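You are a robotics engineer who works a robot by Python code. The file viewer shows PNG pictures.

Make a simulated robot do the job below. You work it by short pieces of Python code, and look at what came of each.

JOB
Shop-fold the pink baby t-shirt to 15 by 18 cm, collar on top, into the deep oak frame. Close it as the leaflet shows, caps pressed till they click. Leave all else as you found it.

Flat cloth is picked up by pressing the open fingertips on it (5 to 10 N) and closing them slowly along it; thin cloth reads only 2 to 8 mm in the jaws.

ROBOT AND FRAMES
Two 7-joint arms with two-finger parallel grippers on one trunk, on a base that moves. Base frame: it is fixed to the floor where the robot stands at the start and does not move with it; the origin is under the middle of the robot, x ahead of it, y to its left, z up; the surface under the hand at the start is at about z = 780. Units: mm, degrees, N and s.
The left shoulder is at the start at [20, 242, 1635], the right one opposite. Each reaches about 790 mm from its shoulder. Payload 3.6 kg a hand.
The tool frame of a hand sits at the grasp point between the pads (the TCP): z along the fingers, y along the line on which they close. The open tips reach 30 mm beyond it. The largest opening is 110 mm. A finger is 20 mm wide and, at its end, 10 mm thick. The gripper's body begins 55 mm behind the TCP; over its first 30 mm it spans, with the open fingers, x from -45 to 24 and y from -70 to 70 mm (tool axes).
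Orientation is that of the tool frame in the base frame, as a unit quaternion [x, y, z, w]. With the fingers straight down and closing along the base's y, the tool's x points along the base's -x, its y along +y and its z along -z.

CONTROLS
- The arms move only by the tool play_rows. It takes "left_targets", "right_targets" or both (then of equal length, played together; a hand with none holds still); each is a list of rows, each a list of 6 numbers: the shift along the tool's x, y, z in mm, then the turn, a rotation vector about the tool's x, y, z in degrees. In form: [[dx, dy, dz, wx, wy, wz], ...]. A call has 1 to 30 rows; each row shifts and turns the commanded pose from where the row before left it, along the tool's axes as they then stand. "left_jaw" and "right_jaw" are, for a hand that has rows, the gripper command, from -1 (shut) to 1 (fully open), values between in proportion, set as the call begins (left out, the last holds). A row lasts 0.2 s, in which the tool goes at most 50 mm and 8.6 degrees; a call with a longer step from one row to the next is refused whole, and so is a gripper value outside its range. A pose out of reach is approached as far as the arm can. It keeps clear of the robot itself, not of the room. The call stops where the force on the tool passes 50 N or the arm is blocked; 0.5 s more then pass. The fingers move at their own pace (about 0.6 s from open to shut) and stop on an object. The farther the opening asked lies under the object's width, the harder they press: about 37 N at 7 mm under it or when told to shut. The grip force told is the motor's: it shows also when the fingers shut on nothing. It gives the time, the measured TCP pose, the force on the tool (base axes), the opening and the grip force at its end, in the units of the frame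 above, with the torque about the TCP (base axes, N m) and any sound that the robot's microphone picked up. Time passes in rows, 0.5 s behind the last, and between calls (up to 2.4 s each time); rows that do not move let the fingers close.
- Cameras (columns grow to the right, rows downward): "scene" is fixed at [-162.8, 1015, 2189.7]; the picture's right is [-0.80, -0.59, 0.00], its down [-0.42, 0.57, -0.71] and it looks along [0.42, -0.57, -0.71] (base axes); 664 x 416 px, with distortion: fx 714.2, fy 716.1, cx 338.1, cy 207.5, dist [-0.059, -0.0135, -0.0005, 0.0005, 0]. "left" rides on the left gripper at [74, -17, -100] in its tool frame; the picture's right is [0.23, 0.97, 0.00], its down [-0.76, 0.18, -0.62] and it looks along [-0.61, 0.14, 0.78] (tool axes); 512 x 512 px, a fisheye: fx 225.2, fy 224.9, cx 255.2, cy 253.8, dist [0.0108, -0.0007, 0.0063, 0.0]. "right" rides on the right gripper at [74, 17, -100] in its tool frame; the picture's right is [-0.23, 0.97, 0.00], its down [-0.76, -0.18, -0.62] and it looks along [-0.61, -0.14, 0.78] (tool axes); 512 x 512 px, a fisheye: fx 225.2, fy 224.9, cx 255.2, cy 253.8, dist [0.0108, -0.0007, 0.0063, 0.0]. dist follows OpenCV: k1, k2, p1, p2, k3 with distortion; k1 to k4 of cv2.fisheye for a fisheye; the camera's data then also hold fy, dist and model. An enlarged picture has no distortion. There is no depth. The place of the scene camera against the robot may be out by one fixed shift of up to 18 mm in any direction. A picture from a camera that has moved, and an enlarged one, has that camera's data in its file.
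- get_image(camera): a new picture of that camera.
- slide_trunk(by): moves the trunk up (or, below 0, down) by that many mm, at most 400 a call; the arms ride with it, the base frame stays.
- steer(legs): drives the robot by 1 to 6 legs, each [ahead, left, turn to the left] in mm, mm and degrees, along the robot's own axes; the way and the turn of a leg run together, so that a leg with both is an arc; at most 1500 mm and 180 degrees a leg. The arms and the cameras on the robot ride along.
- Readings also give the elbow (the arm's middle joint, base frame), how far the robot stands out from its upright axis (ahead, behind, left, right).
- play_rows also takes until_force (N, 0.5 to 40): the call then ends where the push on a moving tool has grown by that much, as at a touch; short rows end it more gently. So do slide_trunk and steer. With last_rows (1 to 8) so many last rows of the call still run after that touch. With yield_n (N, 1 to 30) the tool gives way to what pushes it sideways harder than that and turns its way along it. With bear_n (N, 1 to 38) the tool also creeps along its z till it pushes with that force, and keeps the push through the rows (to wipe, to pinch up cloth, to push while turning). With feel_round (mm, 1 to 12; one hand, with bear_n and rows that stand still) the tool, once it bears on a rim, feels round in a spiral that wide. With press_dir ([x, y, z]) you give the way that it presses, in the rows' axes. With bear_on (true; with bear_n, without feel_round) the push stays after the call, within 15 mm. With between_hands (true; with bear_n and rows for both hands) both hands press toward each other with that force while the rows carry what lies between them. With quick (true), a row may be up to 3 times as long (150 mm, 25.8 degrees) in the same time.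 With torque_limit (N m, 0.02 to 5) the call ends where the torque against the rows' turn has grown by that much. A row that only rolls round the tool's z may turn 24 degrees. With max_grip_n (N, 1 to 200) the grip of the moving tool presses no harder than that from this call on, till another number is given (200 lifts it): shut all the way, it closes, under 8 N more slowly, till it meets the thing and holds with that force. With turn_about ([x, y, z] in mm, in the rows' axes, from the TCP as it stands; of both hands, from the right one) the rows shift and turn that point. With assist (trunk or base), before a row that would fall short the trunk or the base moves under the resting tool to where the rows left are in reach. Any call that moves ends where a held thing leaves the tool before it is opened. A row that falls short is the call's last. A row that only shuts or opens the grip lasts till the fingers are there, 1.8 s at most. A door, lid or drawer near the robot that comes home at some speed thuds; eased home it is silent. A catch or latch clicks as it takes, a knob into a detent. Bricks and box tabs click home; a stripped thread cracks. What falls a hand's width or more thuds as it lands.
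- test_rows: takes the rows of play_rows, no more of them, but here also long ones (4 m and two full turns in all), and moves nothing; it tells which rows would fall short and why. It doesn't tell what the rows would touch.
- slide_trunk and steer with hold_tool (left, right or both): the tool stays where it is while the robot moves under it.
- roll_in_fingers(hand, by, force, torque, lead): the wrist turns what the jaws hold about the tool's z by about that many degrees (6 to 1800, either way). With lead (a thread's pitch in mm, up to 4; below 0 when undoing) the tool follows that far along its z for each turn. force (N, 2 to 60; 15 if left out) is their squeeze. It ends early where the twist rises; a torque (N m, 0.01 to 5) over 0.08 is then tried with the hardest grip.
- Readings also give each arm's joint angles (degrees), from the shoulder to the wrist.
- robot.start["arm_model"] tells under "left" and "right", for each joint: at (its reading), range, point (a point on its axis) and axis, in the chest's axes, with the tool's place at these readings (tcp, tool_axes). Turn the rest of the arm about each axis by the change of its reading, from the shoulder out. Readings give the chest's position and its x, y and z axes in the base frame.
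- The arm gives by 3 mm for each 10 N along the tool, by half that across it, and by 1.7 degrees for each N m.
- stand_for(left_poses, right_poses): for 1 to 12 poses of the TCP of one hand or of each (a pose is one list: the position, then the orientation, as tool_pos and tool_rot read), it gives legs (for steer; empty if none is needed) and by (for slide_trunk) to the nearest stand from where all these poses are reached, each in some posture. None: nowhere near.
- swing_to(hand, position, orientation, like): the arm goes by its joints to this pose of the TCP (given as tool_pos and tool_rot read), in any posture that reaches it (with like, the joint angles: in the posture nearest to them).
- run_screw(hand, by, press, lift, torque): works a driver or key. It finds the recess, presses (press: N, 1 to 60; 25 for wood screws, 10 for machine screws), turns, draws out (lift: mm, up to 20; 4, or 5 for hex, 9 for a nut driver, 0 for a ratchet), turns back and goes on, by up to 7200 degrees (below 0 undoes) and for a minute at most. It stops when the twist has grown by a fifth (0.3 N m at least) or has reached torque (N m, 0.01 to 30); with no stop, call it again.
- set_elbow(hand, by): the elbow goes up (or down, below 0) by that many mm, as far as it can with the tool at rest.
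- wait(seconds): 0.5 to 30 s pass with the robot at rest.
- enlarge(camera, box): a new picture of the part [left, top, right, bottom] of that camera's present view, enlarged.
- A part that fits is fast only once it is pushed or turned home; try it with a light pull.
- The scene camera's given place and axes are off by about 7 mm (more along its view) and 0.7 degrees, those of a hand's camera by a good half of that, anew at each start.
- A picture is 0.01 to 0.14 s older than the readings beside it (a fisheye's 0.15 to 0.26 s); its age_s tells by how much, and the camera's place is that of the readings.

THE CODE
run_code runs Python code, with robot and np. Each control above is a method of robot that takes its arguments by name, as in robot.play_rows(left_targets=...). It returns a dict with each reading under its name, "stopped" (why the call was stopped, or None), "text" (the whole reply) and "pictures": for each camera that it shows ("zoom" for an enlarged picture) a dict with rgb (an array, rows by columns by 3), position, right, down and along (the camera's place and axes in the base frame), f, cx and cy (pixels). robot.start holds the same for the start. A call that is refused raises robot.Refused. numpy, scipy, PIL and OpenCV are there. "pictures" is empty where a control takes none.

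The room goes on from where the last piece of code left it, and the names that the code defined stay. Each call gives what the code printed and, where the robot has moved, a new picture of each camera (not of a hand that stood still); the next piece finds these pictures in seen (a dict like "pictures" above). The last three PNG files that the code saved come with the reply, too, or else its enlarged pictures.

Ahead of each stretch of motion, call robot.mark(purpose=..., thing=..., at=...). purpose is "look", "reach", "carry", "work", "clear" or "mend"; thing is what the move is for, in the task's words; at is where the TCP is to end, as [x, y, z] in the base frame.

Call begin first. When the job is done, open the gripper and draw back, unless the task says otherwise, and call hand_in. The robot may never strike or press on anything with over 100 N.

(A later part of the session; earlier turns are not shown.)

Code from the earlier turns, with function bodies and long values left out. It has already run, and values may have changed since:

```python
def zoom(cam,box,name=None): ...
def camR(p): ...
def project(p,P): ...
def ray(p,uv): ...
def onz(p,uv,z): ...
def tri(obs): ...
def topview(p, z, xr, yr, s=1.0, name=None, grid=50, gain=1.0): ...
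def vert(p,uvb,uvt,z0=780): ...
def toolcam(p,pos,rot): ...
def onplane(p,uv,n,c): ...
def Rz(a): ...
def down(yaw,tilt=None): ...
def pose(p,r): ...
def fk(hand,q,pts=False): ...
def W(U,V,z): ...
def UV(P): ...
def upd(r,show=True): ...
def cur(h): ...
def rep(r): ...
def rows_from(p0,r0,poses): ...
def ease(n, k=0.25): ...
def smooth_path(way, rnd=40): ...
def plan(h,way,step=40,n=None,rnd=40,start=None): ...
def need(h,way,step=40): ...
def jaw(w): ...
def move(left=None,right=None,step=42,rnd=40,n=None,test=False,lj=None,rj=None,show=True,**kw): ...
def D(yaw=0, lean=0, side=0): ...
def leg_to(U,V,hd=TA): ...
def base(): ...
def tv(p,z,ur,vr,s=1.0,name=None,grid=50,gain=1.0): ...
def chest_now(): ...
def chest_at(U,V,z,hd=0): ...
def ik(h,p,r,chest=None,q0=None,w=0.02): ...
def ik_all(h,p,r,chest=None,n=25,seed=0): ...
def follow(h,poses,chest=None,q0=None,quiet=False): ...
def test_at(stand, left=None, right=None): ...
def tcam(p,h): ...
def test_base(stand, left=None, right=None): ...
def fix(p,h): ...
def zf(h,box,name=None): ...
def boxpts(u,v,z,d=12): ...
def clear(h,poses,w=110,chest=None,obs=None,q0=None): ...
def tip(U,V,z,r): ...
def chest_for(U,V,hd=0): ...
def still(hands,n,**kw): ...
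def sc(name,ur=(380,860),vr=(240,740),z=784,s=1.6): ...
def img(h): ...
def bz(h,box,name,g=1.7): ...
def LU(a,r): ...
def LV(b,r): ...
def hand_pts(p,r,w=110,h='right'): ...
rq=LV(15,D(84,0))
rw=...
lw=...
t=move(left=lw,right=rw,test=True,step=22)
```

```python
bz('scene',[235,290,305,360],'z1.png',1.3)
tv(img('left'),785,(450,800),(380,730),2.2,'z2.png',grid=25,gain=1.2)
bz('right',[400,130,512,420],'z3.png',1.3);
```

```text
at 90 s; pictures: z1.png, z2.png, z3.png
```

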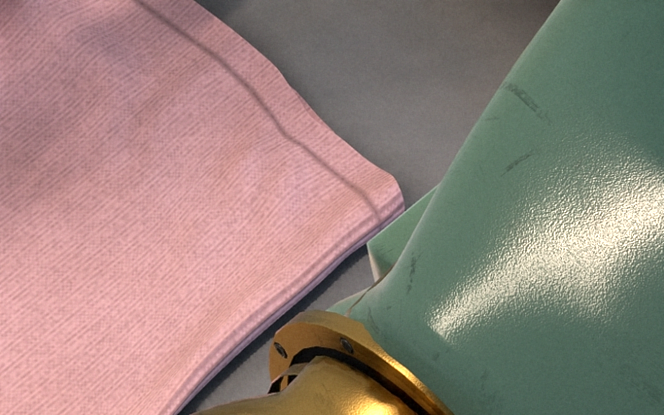

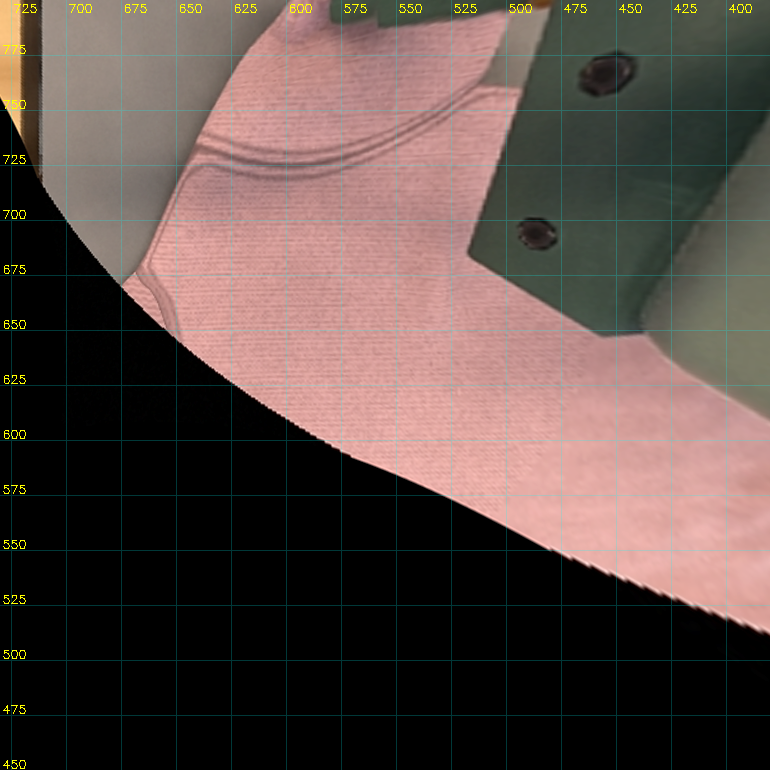

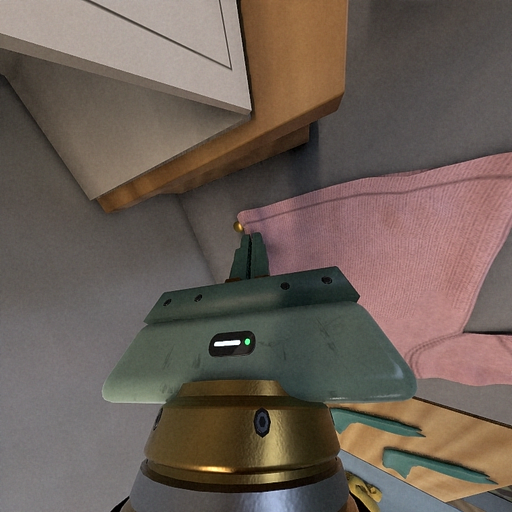

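```python
robot.mark(purpose="work",thing="pink baby t-shirt: fold the far side in",at=list(W(600,588,825)))
lw=[tip(752,589,850,LU(26,D(-84,0))),tip(702,588,868,LU(29,D(-86,0))),tip(655,587,852,LU(32,D(-88,0))),tip(628,586,822,LU(34,D(-90,0))),tip(618,586,802,LU(35,D(-90,0)))]
rw=[tip(710,378,820,LU(21,LV(15,D(90,0)))),tip(704,378,817,LU(26,LV(14,D(90,0)))),tip(696,378,810,LU(31,LV(12,D(90,0)))),tip(690,378,805,LU(34,LV(10,D(90,0)))),tip(686,378,801,LU(35,LV(10,D(90,0))))]
clear('right',rw,5)
t=move(left=lw,right=rw,test=True,step=24)
if 'every row' in t['text']: move(left=lw,right=rw,step=24,rnd=12)
bz('right',[170,130,330,290],'z1.png',1.4); tv(img('left'),788,(520,760),(440,730),2.8,'z2.png',grid=20,gain=1.2); sc('z3.png');
```

```text
[700. 386. 847.] e0 [  86.   -1. -108.   63.   88.  -91.   13.] elb [ 497.  203. 1125.] leaflet h24 a66 stand h49 a76 Vmin 117 bodyz 866
[691. 385. 843.] e0 [  86.    2. -110.   70.   82.  -89.   21.] elb [ 498.  191. 1125.] leaflet h35 a68 stand h43 a71 Vmin 117 bodyz 857
[681. 384. 835.] e0 [  85.    4. -112.   76.   74.  -88.   28.] elb [ 497.  178. 1120.] leaflet h43 a69 stand h36 a62 Vmin 117 bodyz 845
[673. 383. 829.] e0 [  85.    6. -113.   80.   69.  -87.   32.] elb [ 496.  169. 1116.] leaflet h48 a69 stand h31 a56 Vmin 114 bodyz 837
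[669. 383. 825.] e0 [  84.    6. -114.   81.   67.  -87.   34.] elb [ 495.  169. 1113.] leaflet h51 a71 stand h30 a55 Vmin 114 bodyz 832
11 rows: every row is in reach
t 92.4 stopped: None
  left UVz [600.27 585.92 826.5 ] z [ 0.57 -0.   -0.82] x [0. 1. 0.] F [0.2, 0.4, -0.6] w 1.9 g 22.0
  right UVz [669.24 383.62 825.1 ] z [ 0.56 -0.17 -0.81] x [-0.1  -0.98  0.14] F [-0.2, 0.4, -0.1] w 2.2 g 24.0
  > left joints allow a turn about the tool's z of: [230.0, -220.0]
  > right joints allow a turn about the tool's z of: [190.0, -210.0]
at 92 s; pictures: scene, right, left, z1.png, z2.png, z3.png
```

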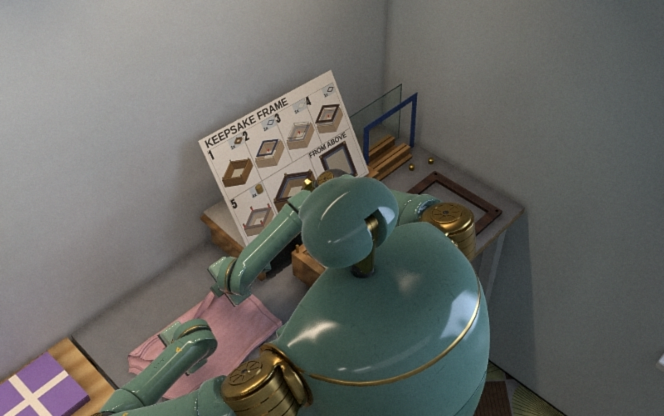

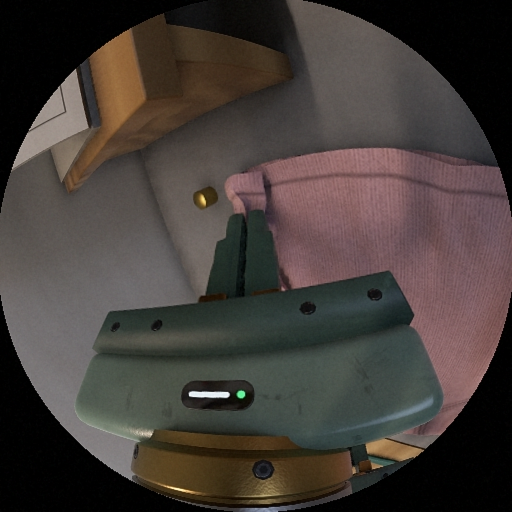

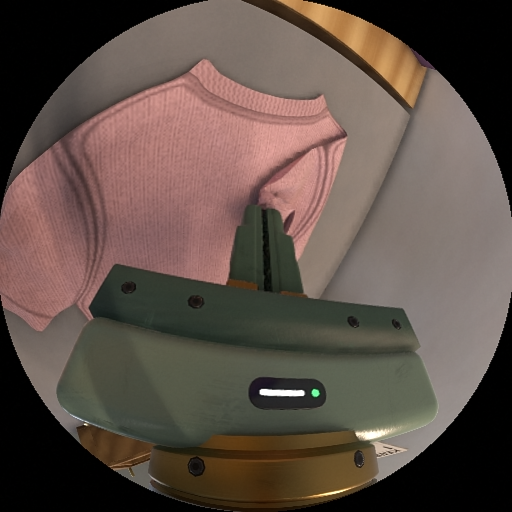

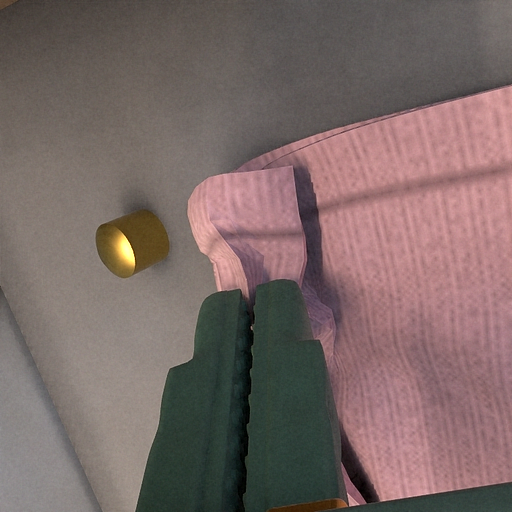

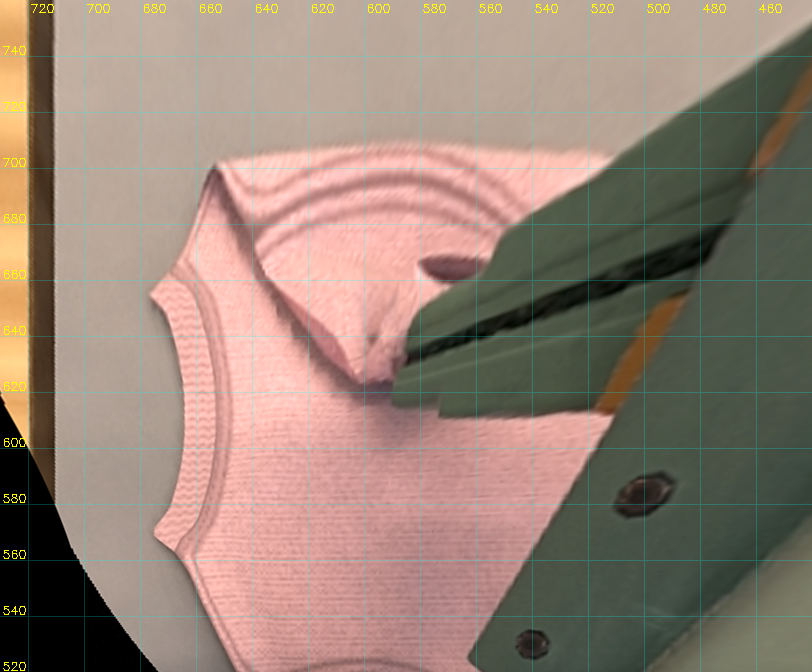

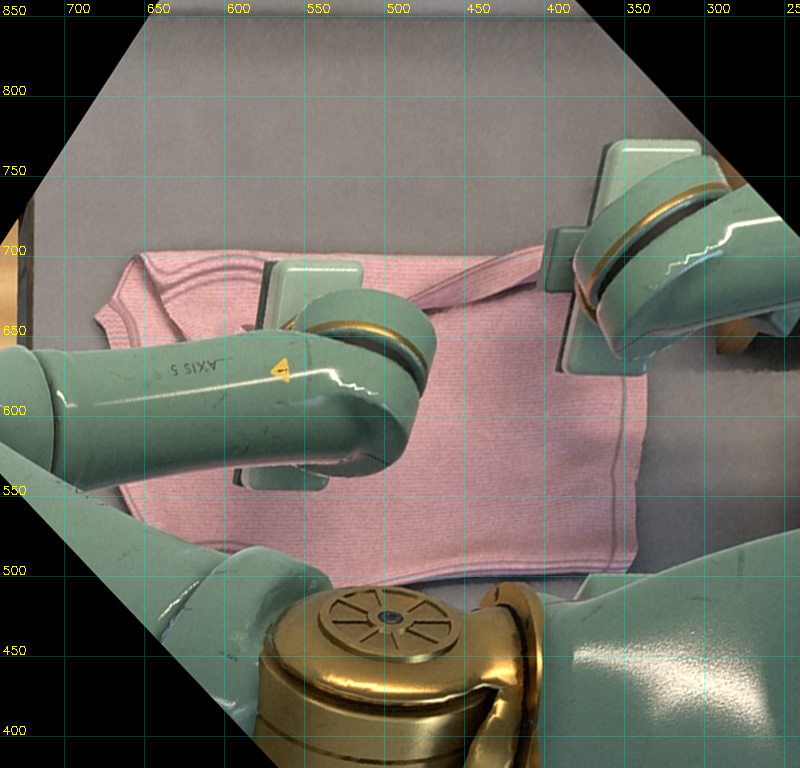

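```python
lw=[tip(596,586,802,LU(45,D(-90,0)))]
rw=[tip(678,378,804,LU(50,LV(8,D(90,0))))]
clear('right',rw,24)
t=move(left=lw,right=rw,test=True,step=24)
if 'every row' in t['text']:
    move(left=lw,right=rw,step=24)
    bz('right',[170,130,330,290],'z1.png',1.4)
    still(['right'],2,right_jaw=jaw(20))
bz('right',[170,130,330,290],'z2.png',1.4); tv(img('left'),790,(520,760),(440,730),2.8,'z3.png',grid=20,gain=1.2);
```

```text
[655. 382. 823.] e0 [  82.    6. -120.   89.   51.  -95.   53.] elb [ 491.  164. 1097.] leaflet h66 a84 stand h46 a61 Vmin 109 bodyz 812
5 rows: every row is in reach
t 93.9 stopped: None
  left UVz [575.14 586.26 822.6 ] z [ 0.71 -0.   -0.7 ] x [-0.  1. -0.] F [0.5, 0.1, -0.8] w 1.9 g 22.3
  right UVz [655.4  382.22 822.8 ] z [ 0.76 -0.14 -0.64] x [-0.1  -0.99  0.09] F [0.4, 0.5, -0.2] w 2.2 g 23.6
  > left joints allow a turn about the tool's z of: [240.0, -230.0]
  > right joints allow a turn about the tool's z of: [190.0, -240.0]
t 99.5 stopped: None
  left UVz [575.4  585.79 822.8 ] z [ 0.71 -0.   -0.7 ] x [-0.  1. -0.] F [0.6, 0.1, -0.8] w 1.9 g 22.0
  right UVz [655.28 382.41 823.  ] z [ 0.76 -0.14 -0.64] x [-0.1  -0.99  0.09] F [-0.2, 0.5, 0.0] w 20.2 g 0.2
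  > right joints allow a turn about the tool's z of: [190.0, -240.0]
at 100 s; pictures: scene, right, left, z1.png, z2.png, z3.png
```

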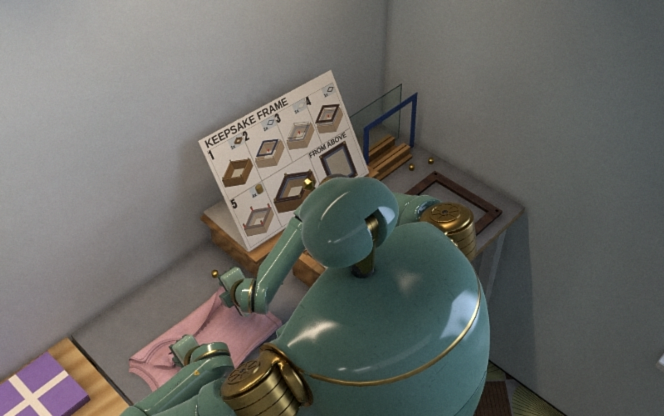

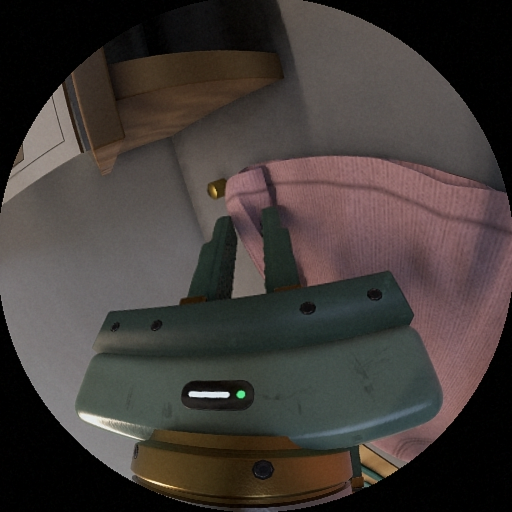

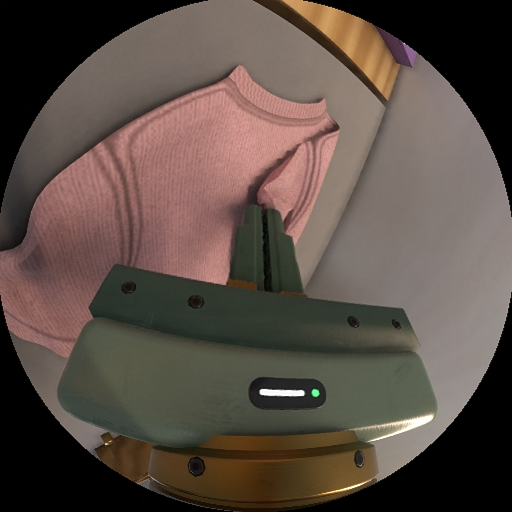

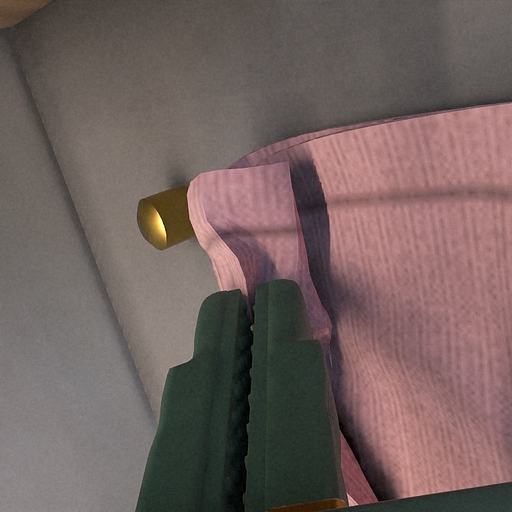

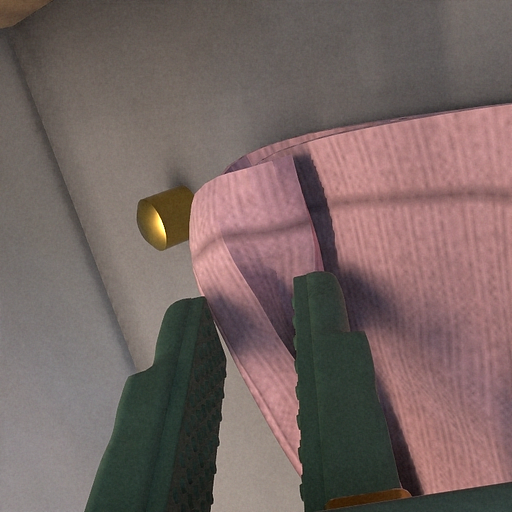

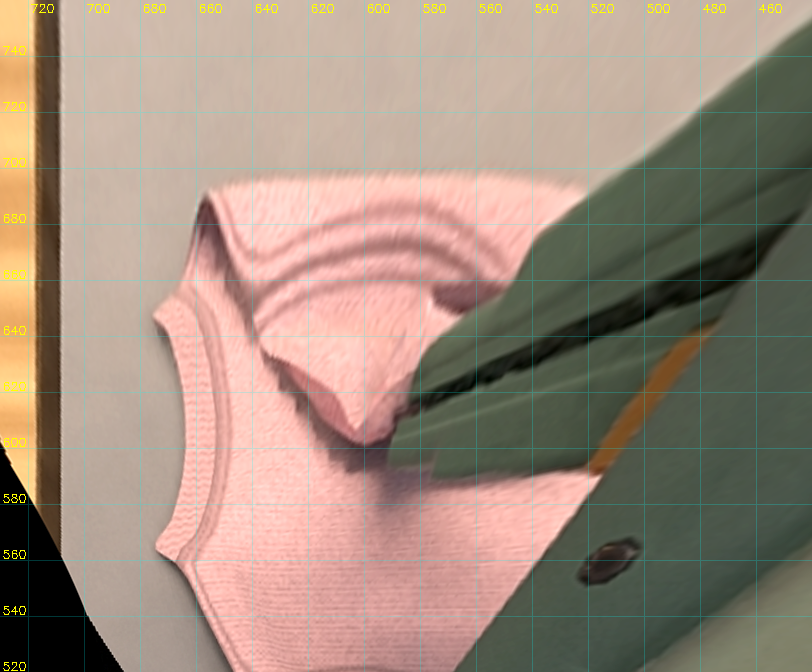

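```python
robot.mark(purpose="reach",thing="pink baby t-shirt (near hem corner)",at=list(W(520,368,880)))
rw=[tip(660,378,825,LU(45,LV(8,D(90,0)))),tip(600,372,855,LU(20,D(90,0))),tip(525,368,850,D(90,0))]
move(right=rw,step=40,rnd=15,rj=28)
p=img('right'); tv(p,788,(440,760),(300,620),2.6,'z1.png',grid=20,gain=1.2); sc('z2.png',z=788);
```

```text
t 101.7 stopped: None
  left UVz [575.4  585.79 822.8 ] z [ 0.71 -0.   -0.7 ] x [-0.  1. -0.] F [0.5, 0.1, -0.8] w 1.9 g 21.9
  right UVz [524.27 367.93 879.7 ] z [ 0. -0. -1.] x [ 0. -1.  0.] F [-0.1, 0.3, -0.5] w 28.3 g 0.0
  > right joints allow a turn about the tool's z of: [150.0, -200.0]
at 103 s; pictures: scene, right, z1.png, z2.png
```

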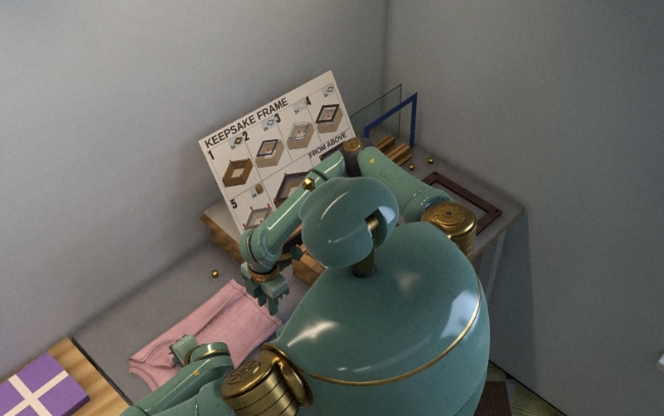

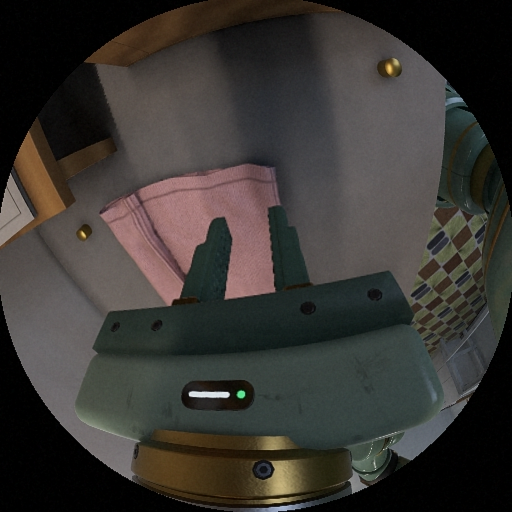

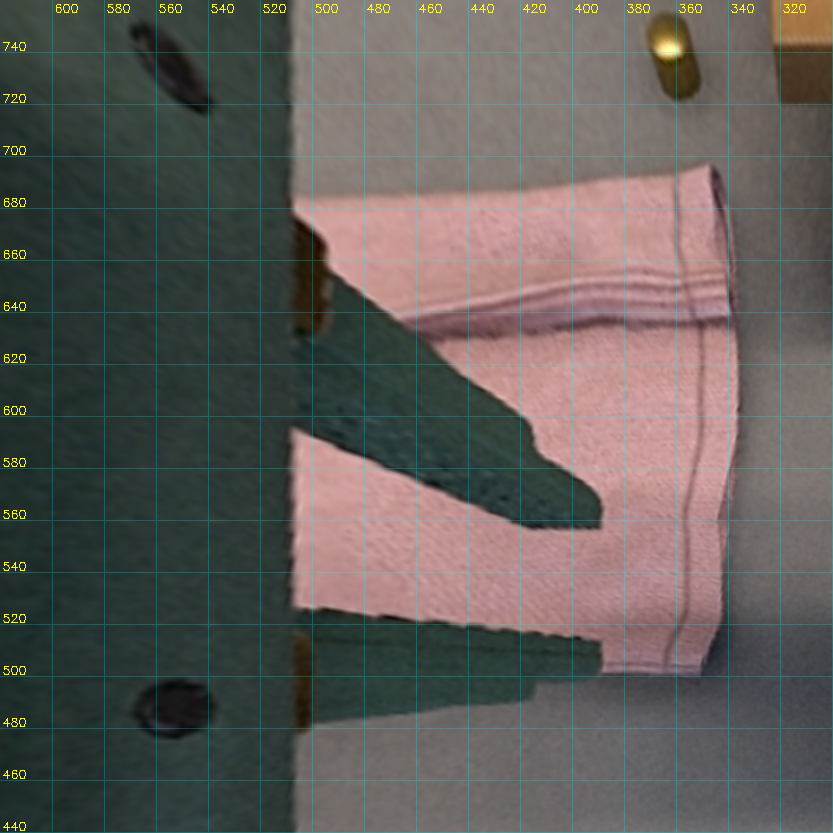

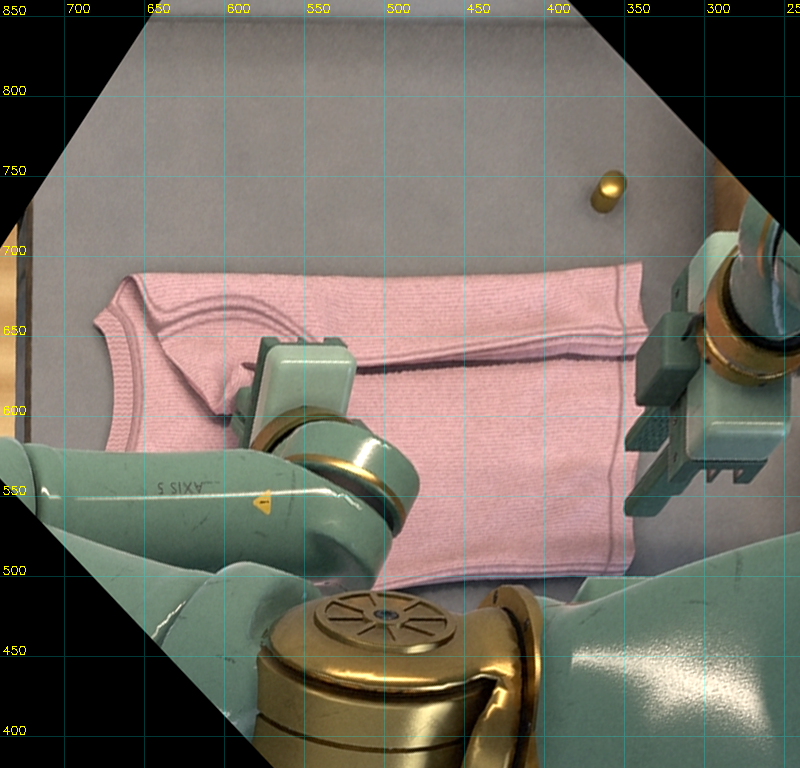

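```python
robot.mark(purpose="reach",thing="pink baby t-shirt (near sleeve)",at=list(W(425,585,865)))
still(['left'],2,left_jaw=jaw(20))
lw=[tip(572,586,822,LU(42,D(-90,0))),tip(500,586,850,LU(15,D(-90,0))),tip(430,586,835,D(-90,0))]
t=move(left=lw,test=True)
if 'every row' in t['text']: move(left=lw,step=40,rnd=15,lj=28)
p=img('left'); tv(p,785,(370,720),(480,720),2.6,'z1.png',grid=20,gain=1.2); sc('z2.png',z=788); bz('left',[170,110,370,310],'z3.png',1.4);
```

```text
t 103.8 stopped: None
  left UVz [575.9  585.85 823.3 ] z [ 0.71 -0.   -0.7 ] x [-0.  1. -0.] F [0.3, -0.2, -0.5] w 19.7 g 0.1
  right UVz [524.35 368.05 879.5 ] z [ 0. -0. -1.] x [ 0. -1.  0.] F [-0.1, 0.2, -0.5] w 28.3 g 0.0
  > left joints allow a turn about the tool's z of: [240.0, -230.0]
8 rows: every row is in reach
t 106.0 stopped: None
  left UVz [428.94 585.54 865.4 ] z [-0.   -0.01 -1.  ] x [-0.    1.   -0.01] F [0.4, 0.0, -0.1] w 27.8 g 0.1
  right UVz [524.37 367.95 879.5 ] z [ 0. -0. -1.] x [ 0. -1.  0.] F [-0.1, 0.2, -0.5] w 28.3 g 0.1
  > left joints allow a turn about the tool's z of: [200.0, -140.0]
at 106 s; pictures: scene, left, z1.png, z2.png, z3.png
```

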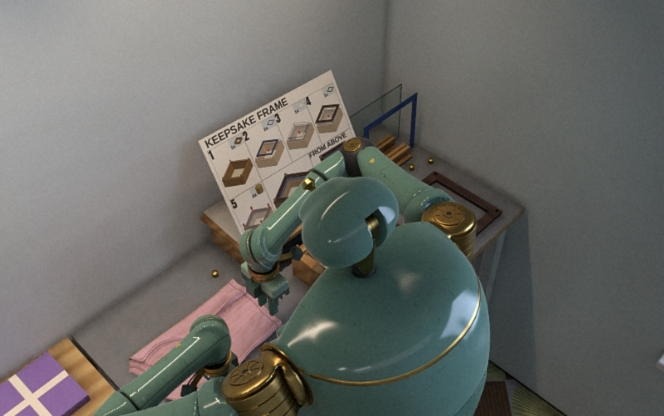

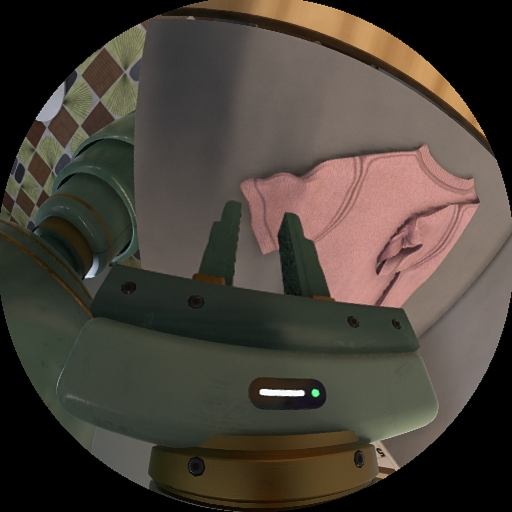

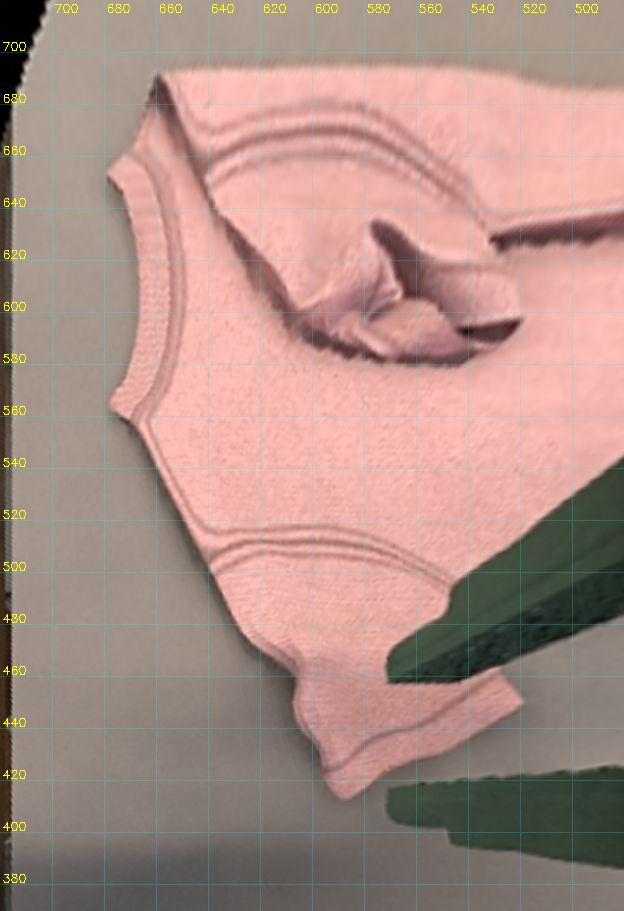

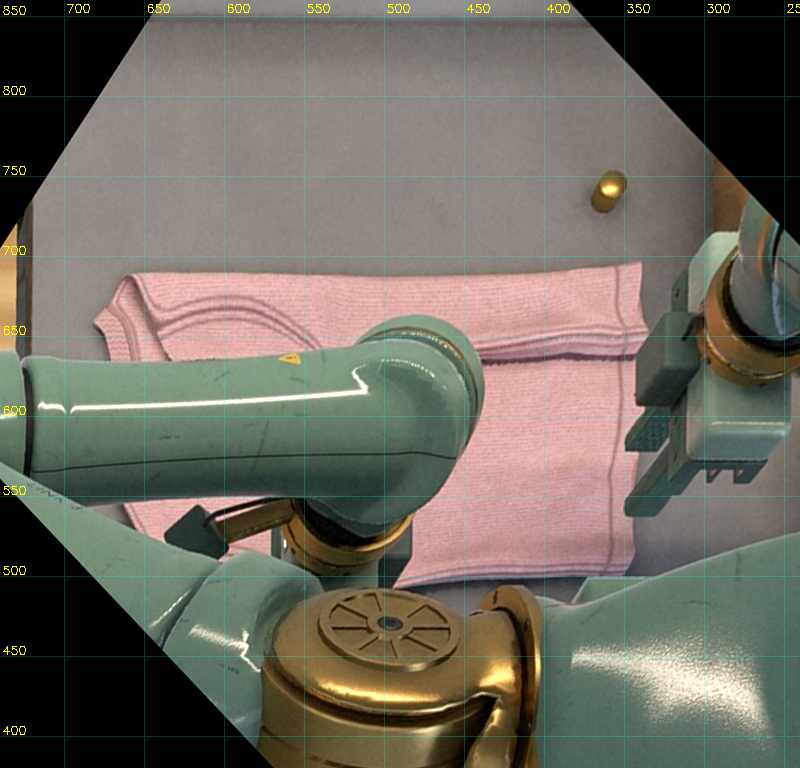

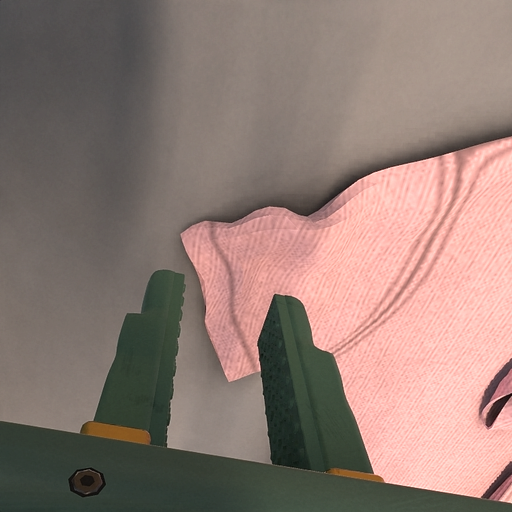

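```python
move(left=[tip(433,572,815,D(-68,0)),tip(436,567,791,D(-62,0))],right=[tip(514,370,820,D(90,0)),tip(511,371,792,D(90,0))],step=30,rnd=10,show=False)
still(['left','right'],5,bear_n=7)
bz('left',[190,150,340,290],'z1.png',1.3); bz('right',[170,150,320,290],'z2.png',1.3);
```

```text
t 109.6 stopped: None
  left UVz [436.5  567.43 812.  ] z [ 0.    0.01 -1.  ] x [-0.47  0.88  0.  ] F [-1.1, 0.8, 9.9] w 27.6 g 0.0
  right UVz [510.49 370.98 812.3 ] z [ 0.01 -0.   -1.  ] x [-0. -1.  0.] F [-0.3, -0.8, 6.3] w 28.3 g 0.1
  > left joints allow a turn about the tool's z of: [230.0, -120.0]
  > right joints allow a turn about the tool's z of: [150.0, -190.0]
at 110 s; pictures: scene, right, left, z1.png, z2.png
```

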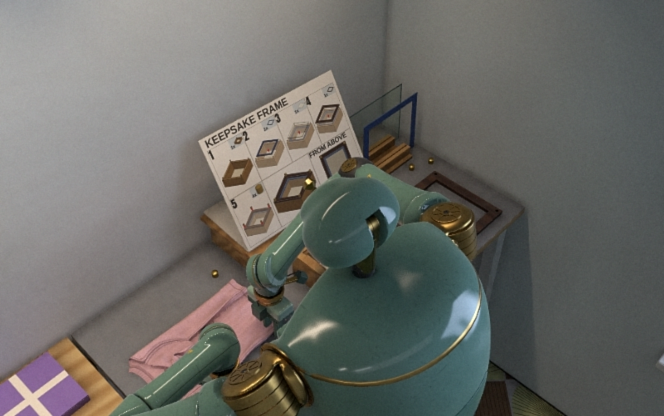

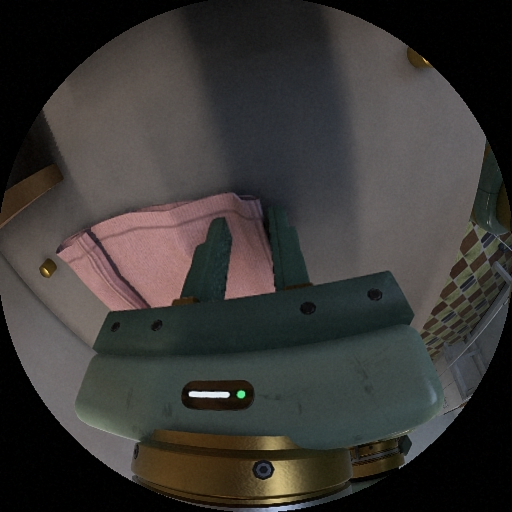

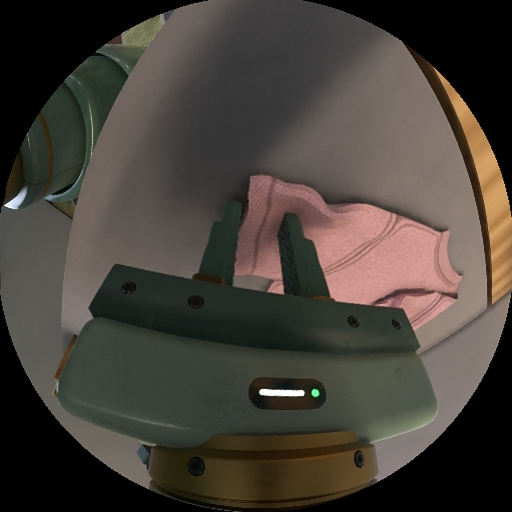

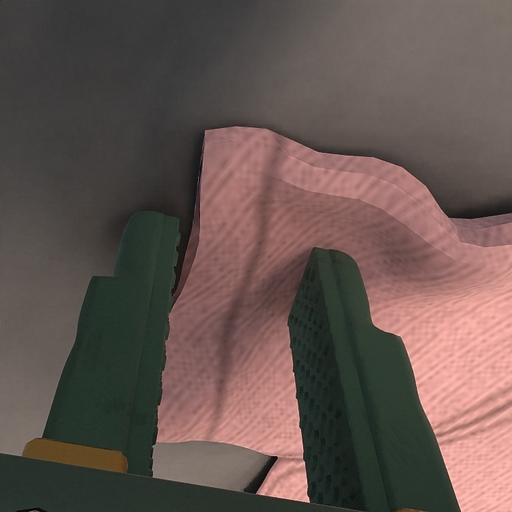

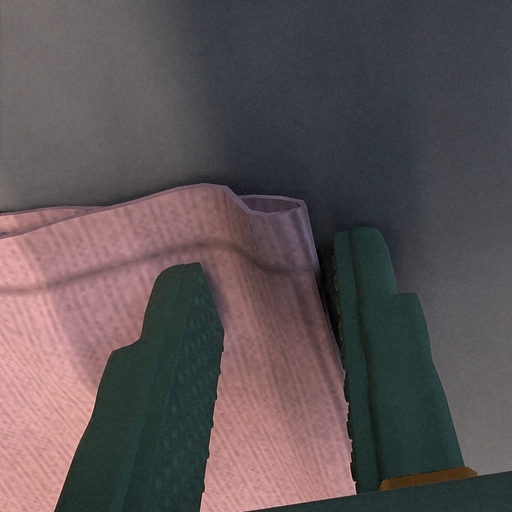

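```python
still(['left','right'],5,bear_n=7,left_jaw=-1,right_jaw=-1,max_grip_n=25)
bz('left',[190,150,340,290],'z1.png',1.3); bz('right',[170,150,320,290],'z2.png',1.3);
```

```text
t 111.6 stopped: None
  left UVz [436.89 567.57 812.2 ] z [ 0.01  0.01 -1.  ] x [-0.47  0.88  0.  ] F [2.2, 0.2, 6.2] w 3.6 g 22.3
  right UVz [511.97 371.26 812.7 ] z [ 0.01 -0.   -1.  ] x [ 0. -1.  0.] F [0.3, 0.4, 8.4] w 2.6 g 22.2
  > left joints allow a turn about the tool's z of: [230.0, -120.0]
  > right joints allow a turn about the tool's z of: [150.0, -190.0]
at 112 s; pictures: scene, right, left, z1.png, z2.png
```

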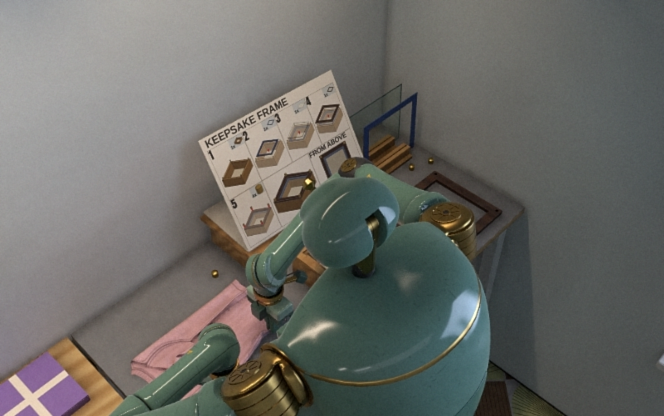

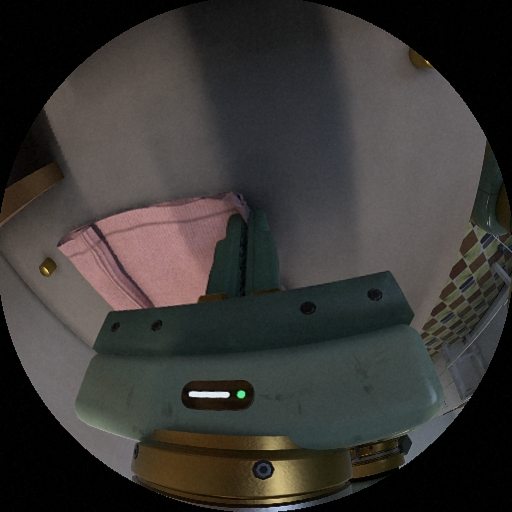

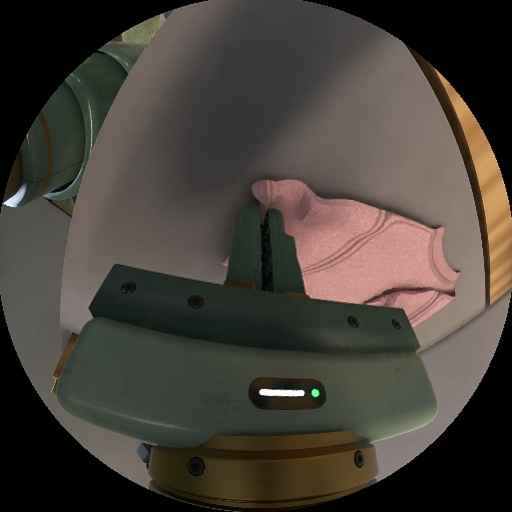

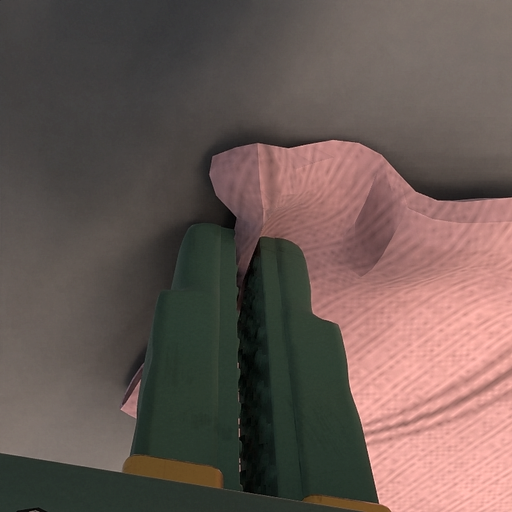

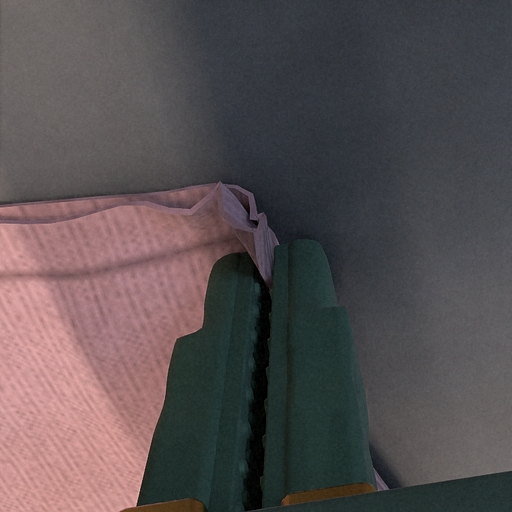

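```python
robot.mark(purpose="work",thing="pink baby t-shirt: fold the near side in",at=list(W(560,567,825)))
lw=[tip(432,567,802,D(-63,0)),tip(368,566,812,D(-70,0))]
rw=[tip(507,371,802,D(90,0)),tip(434,368,808,D(90,0))]
t=move(left=lw,right=rw,test=True,step=24)
if 'every row' in t['text']: move(left=lw,right=rw,step=24,rnd=10)
tv(img('right'),788,(400,700),(300,520),2.6,'z1.png',grid=20,gain=1.2); tv(img('left'),786,(350,680),(480,720),2.6,'z2.png',grid=20,gain=1.2); sc('z3.png',z=788);
```

```text
5 rows: every row is in reach
t 112.9 stopped: None
  left UVz [367.4 566.5 840.7] z [-0. -0. -1.] x [-0.34  0.94 -0.  ] F [0.2, 0.3, 0.1] w 3.6 g 22.1
  right UVz [433.15 367.43 836.1 ] z [-0. -0. -1.] x [ 0. -1.  0.] F [0.0, 0.2, -0.4] w 2.6 g 22.1
  > left joints allow a turn about the tool's z of: [240.0, -110.0]
  > right joints allow a turn about the tool's z of: [130.0, -210.0]
at 113 s; pictures: scene, right, left, z1.png, z2.png, z3.png
```

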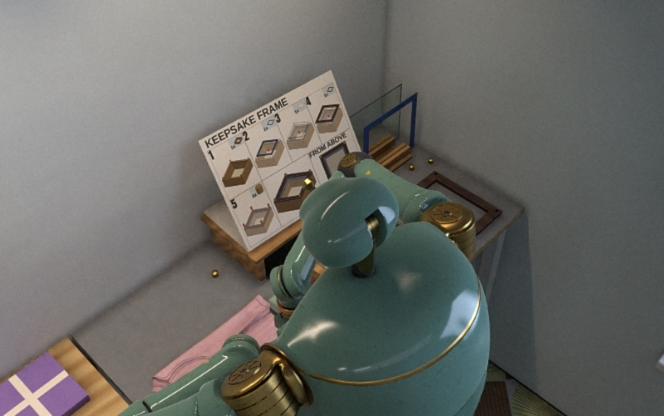

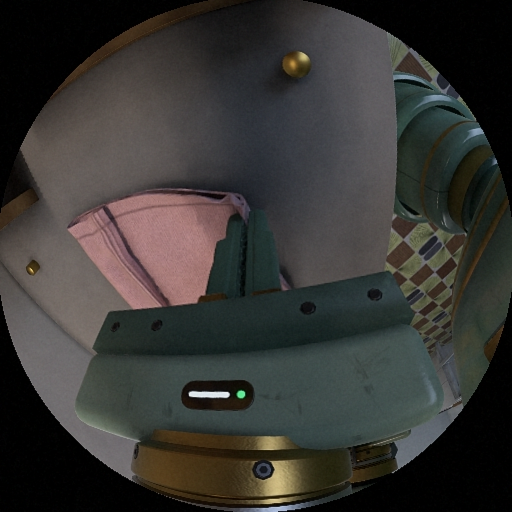

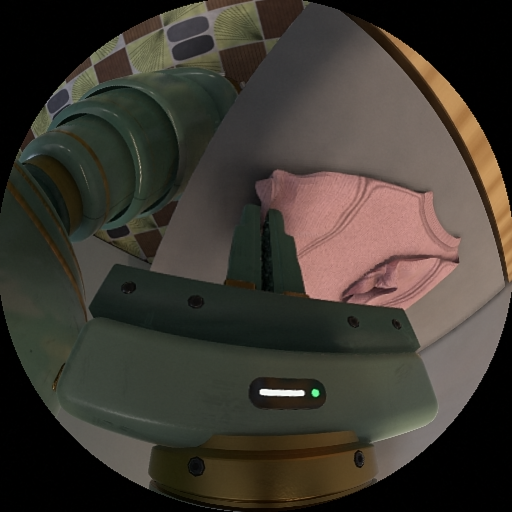

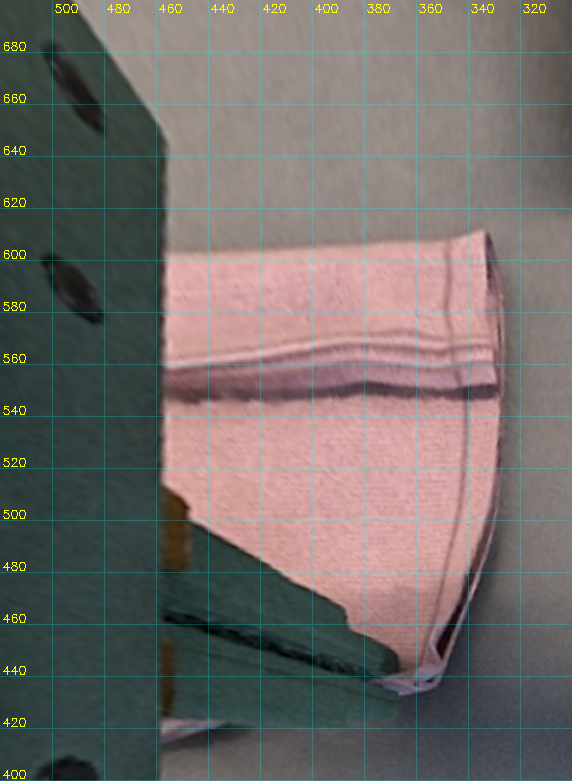

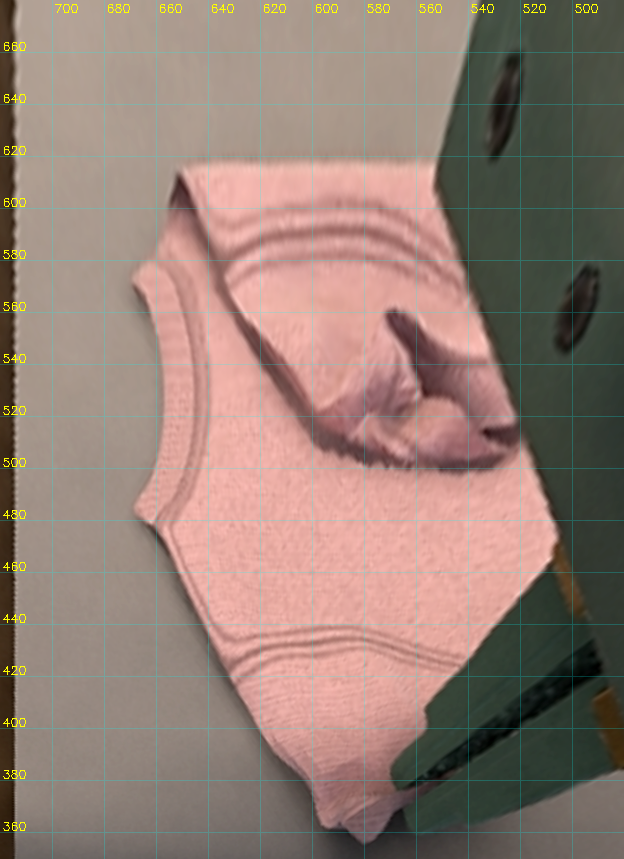

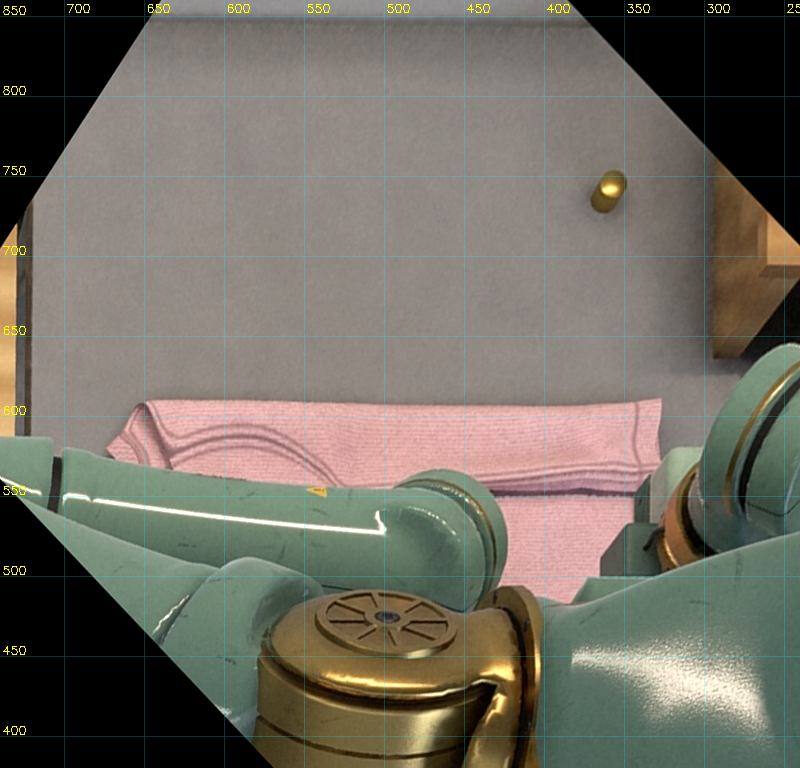

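```python
lw=[tip(400,566,848,LU(-10,D(-78,0))),tip(455,566,868,LU(-22,D(-88,0))),tip(503,566,852,LU(-34,D(-98,0))),tip(528,566,828,LU(-42,D(-104,0))),tip(537,566,810,LU(-46,D(-106,0)))]
rw=[tip(440,367,810,LU(-10,D(90,0))),tip(450,367,813,LU(-22,D(90,0))),tip(460,366,812,LU(-35,D(90,0))),tip(466,366,808,LU(-44,D(90,0))),tip(469,366,804,LU(-49,D(90,0)))]
clear('right',rw[-2:],22)
t=move(left=lw,right=rw,test=True,step=26)
if 'every row' in t['text']: move(left=lw,right=rw,step=26,rnd=12)
tv(img('right'),790,(400,660),(300,520),2.8,'z1.png',grid=20,gain=1.2); tv(img('left'),790,(400,660),(460,720),2.8,'z2.png',grid=20,gain=1.2); bz('right',[170,130,330,290],'z3.png',1.4);
```

```text
[487. 366. 830.] e0 [  74.   12.  -99.   71.  148. -113.    5.] elb [ 478.  136. 1072.] leaflet h72 a49 stand h44 a42 Vmin 81 bodyz 831
[492. 366. 824.] e0 [  73.    9. -100.   62.  154. -119.    3.] elb [ 476.  154. 1065.] leaflet h67 a34 stand h42 a28 Vmin 99 bodyz 818
16 rows: every row is in reach
t 116.9 stopped: None
  left UVz [558.55 565.48 828.2 ] z [-0.72  0.   -0.69] x [ 0.19  0.96 -0.19] F [-0.1, -0.2, 0.3] w 3.4 g 21.5
  right UVz [491.21 366.39 823.5 ] z [-0.76  0.01 -0.66] x [-0.01 -1.   -0.  ] F [-0.3, 0.2, -0.4] w 2.4 g 22.5
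  > left joints allow a turn about the tool's z of: [180.0, -200.0]
  > right joints allow a turn about the tool's z of: [180.0, -210.0]
at 117 s; pictures: scene, right, left, z1.png, z2.png, z3.png
```

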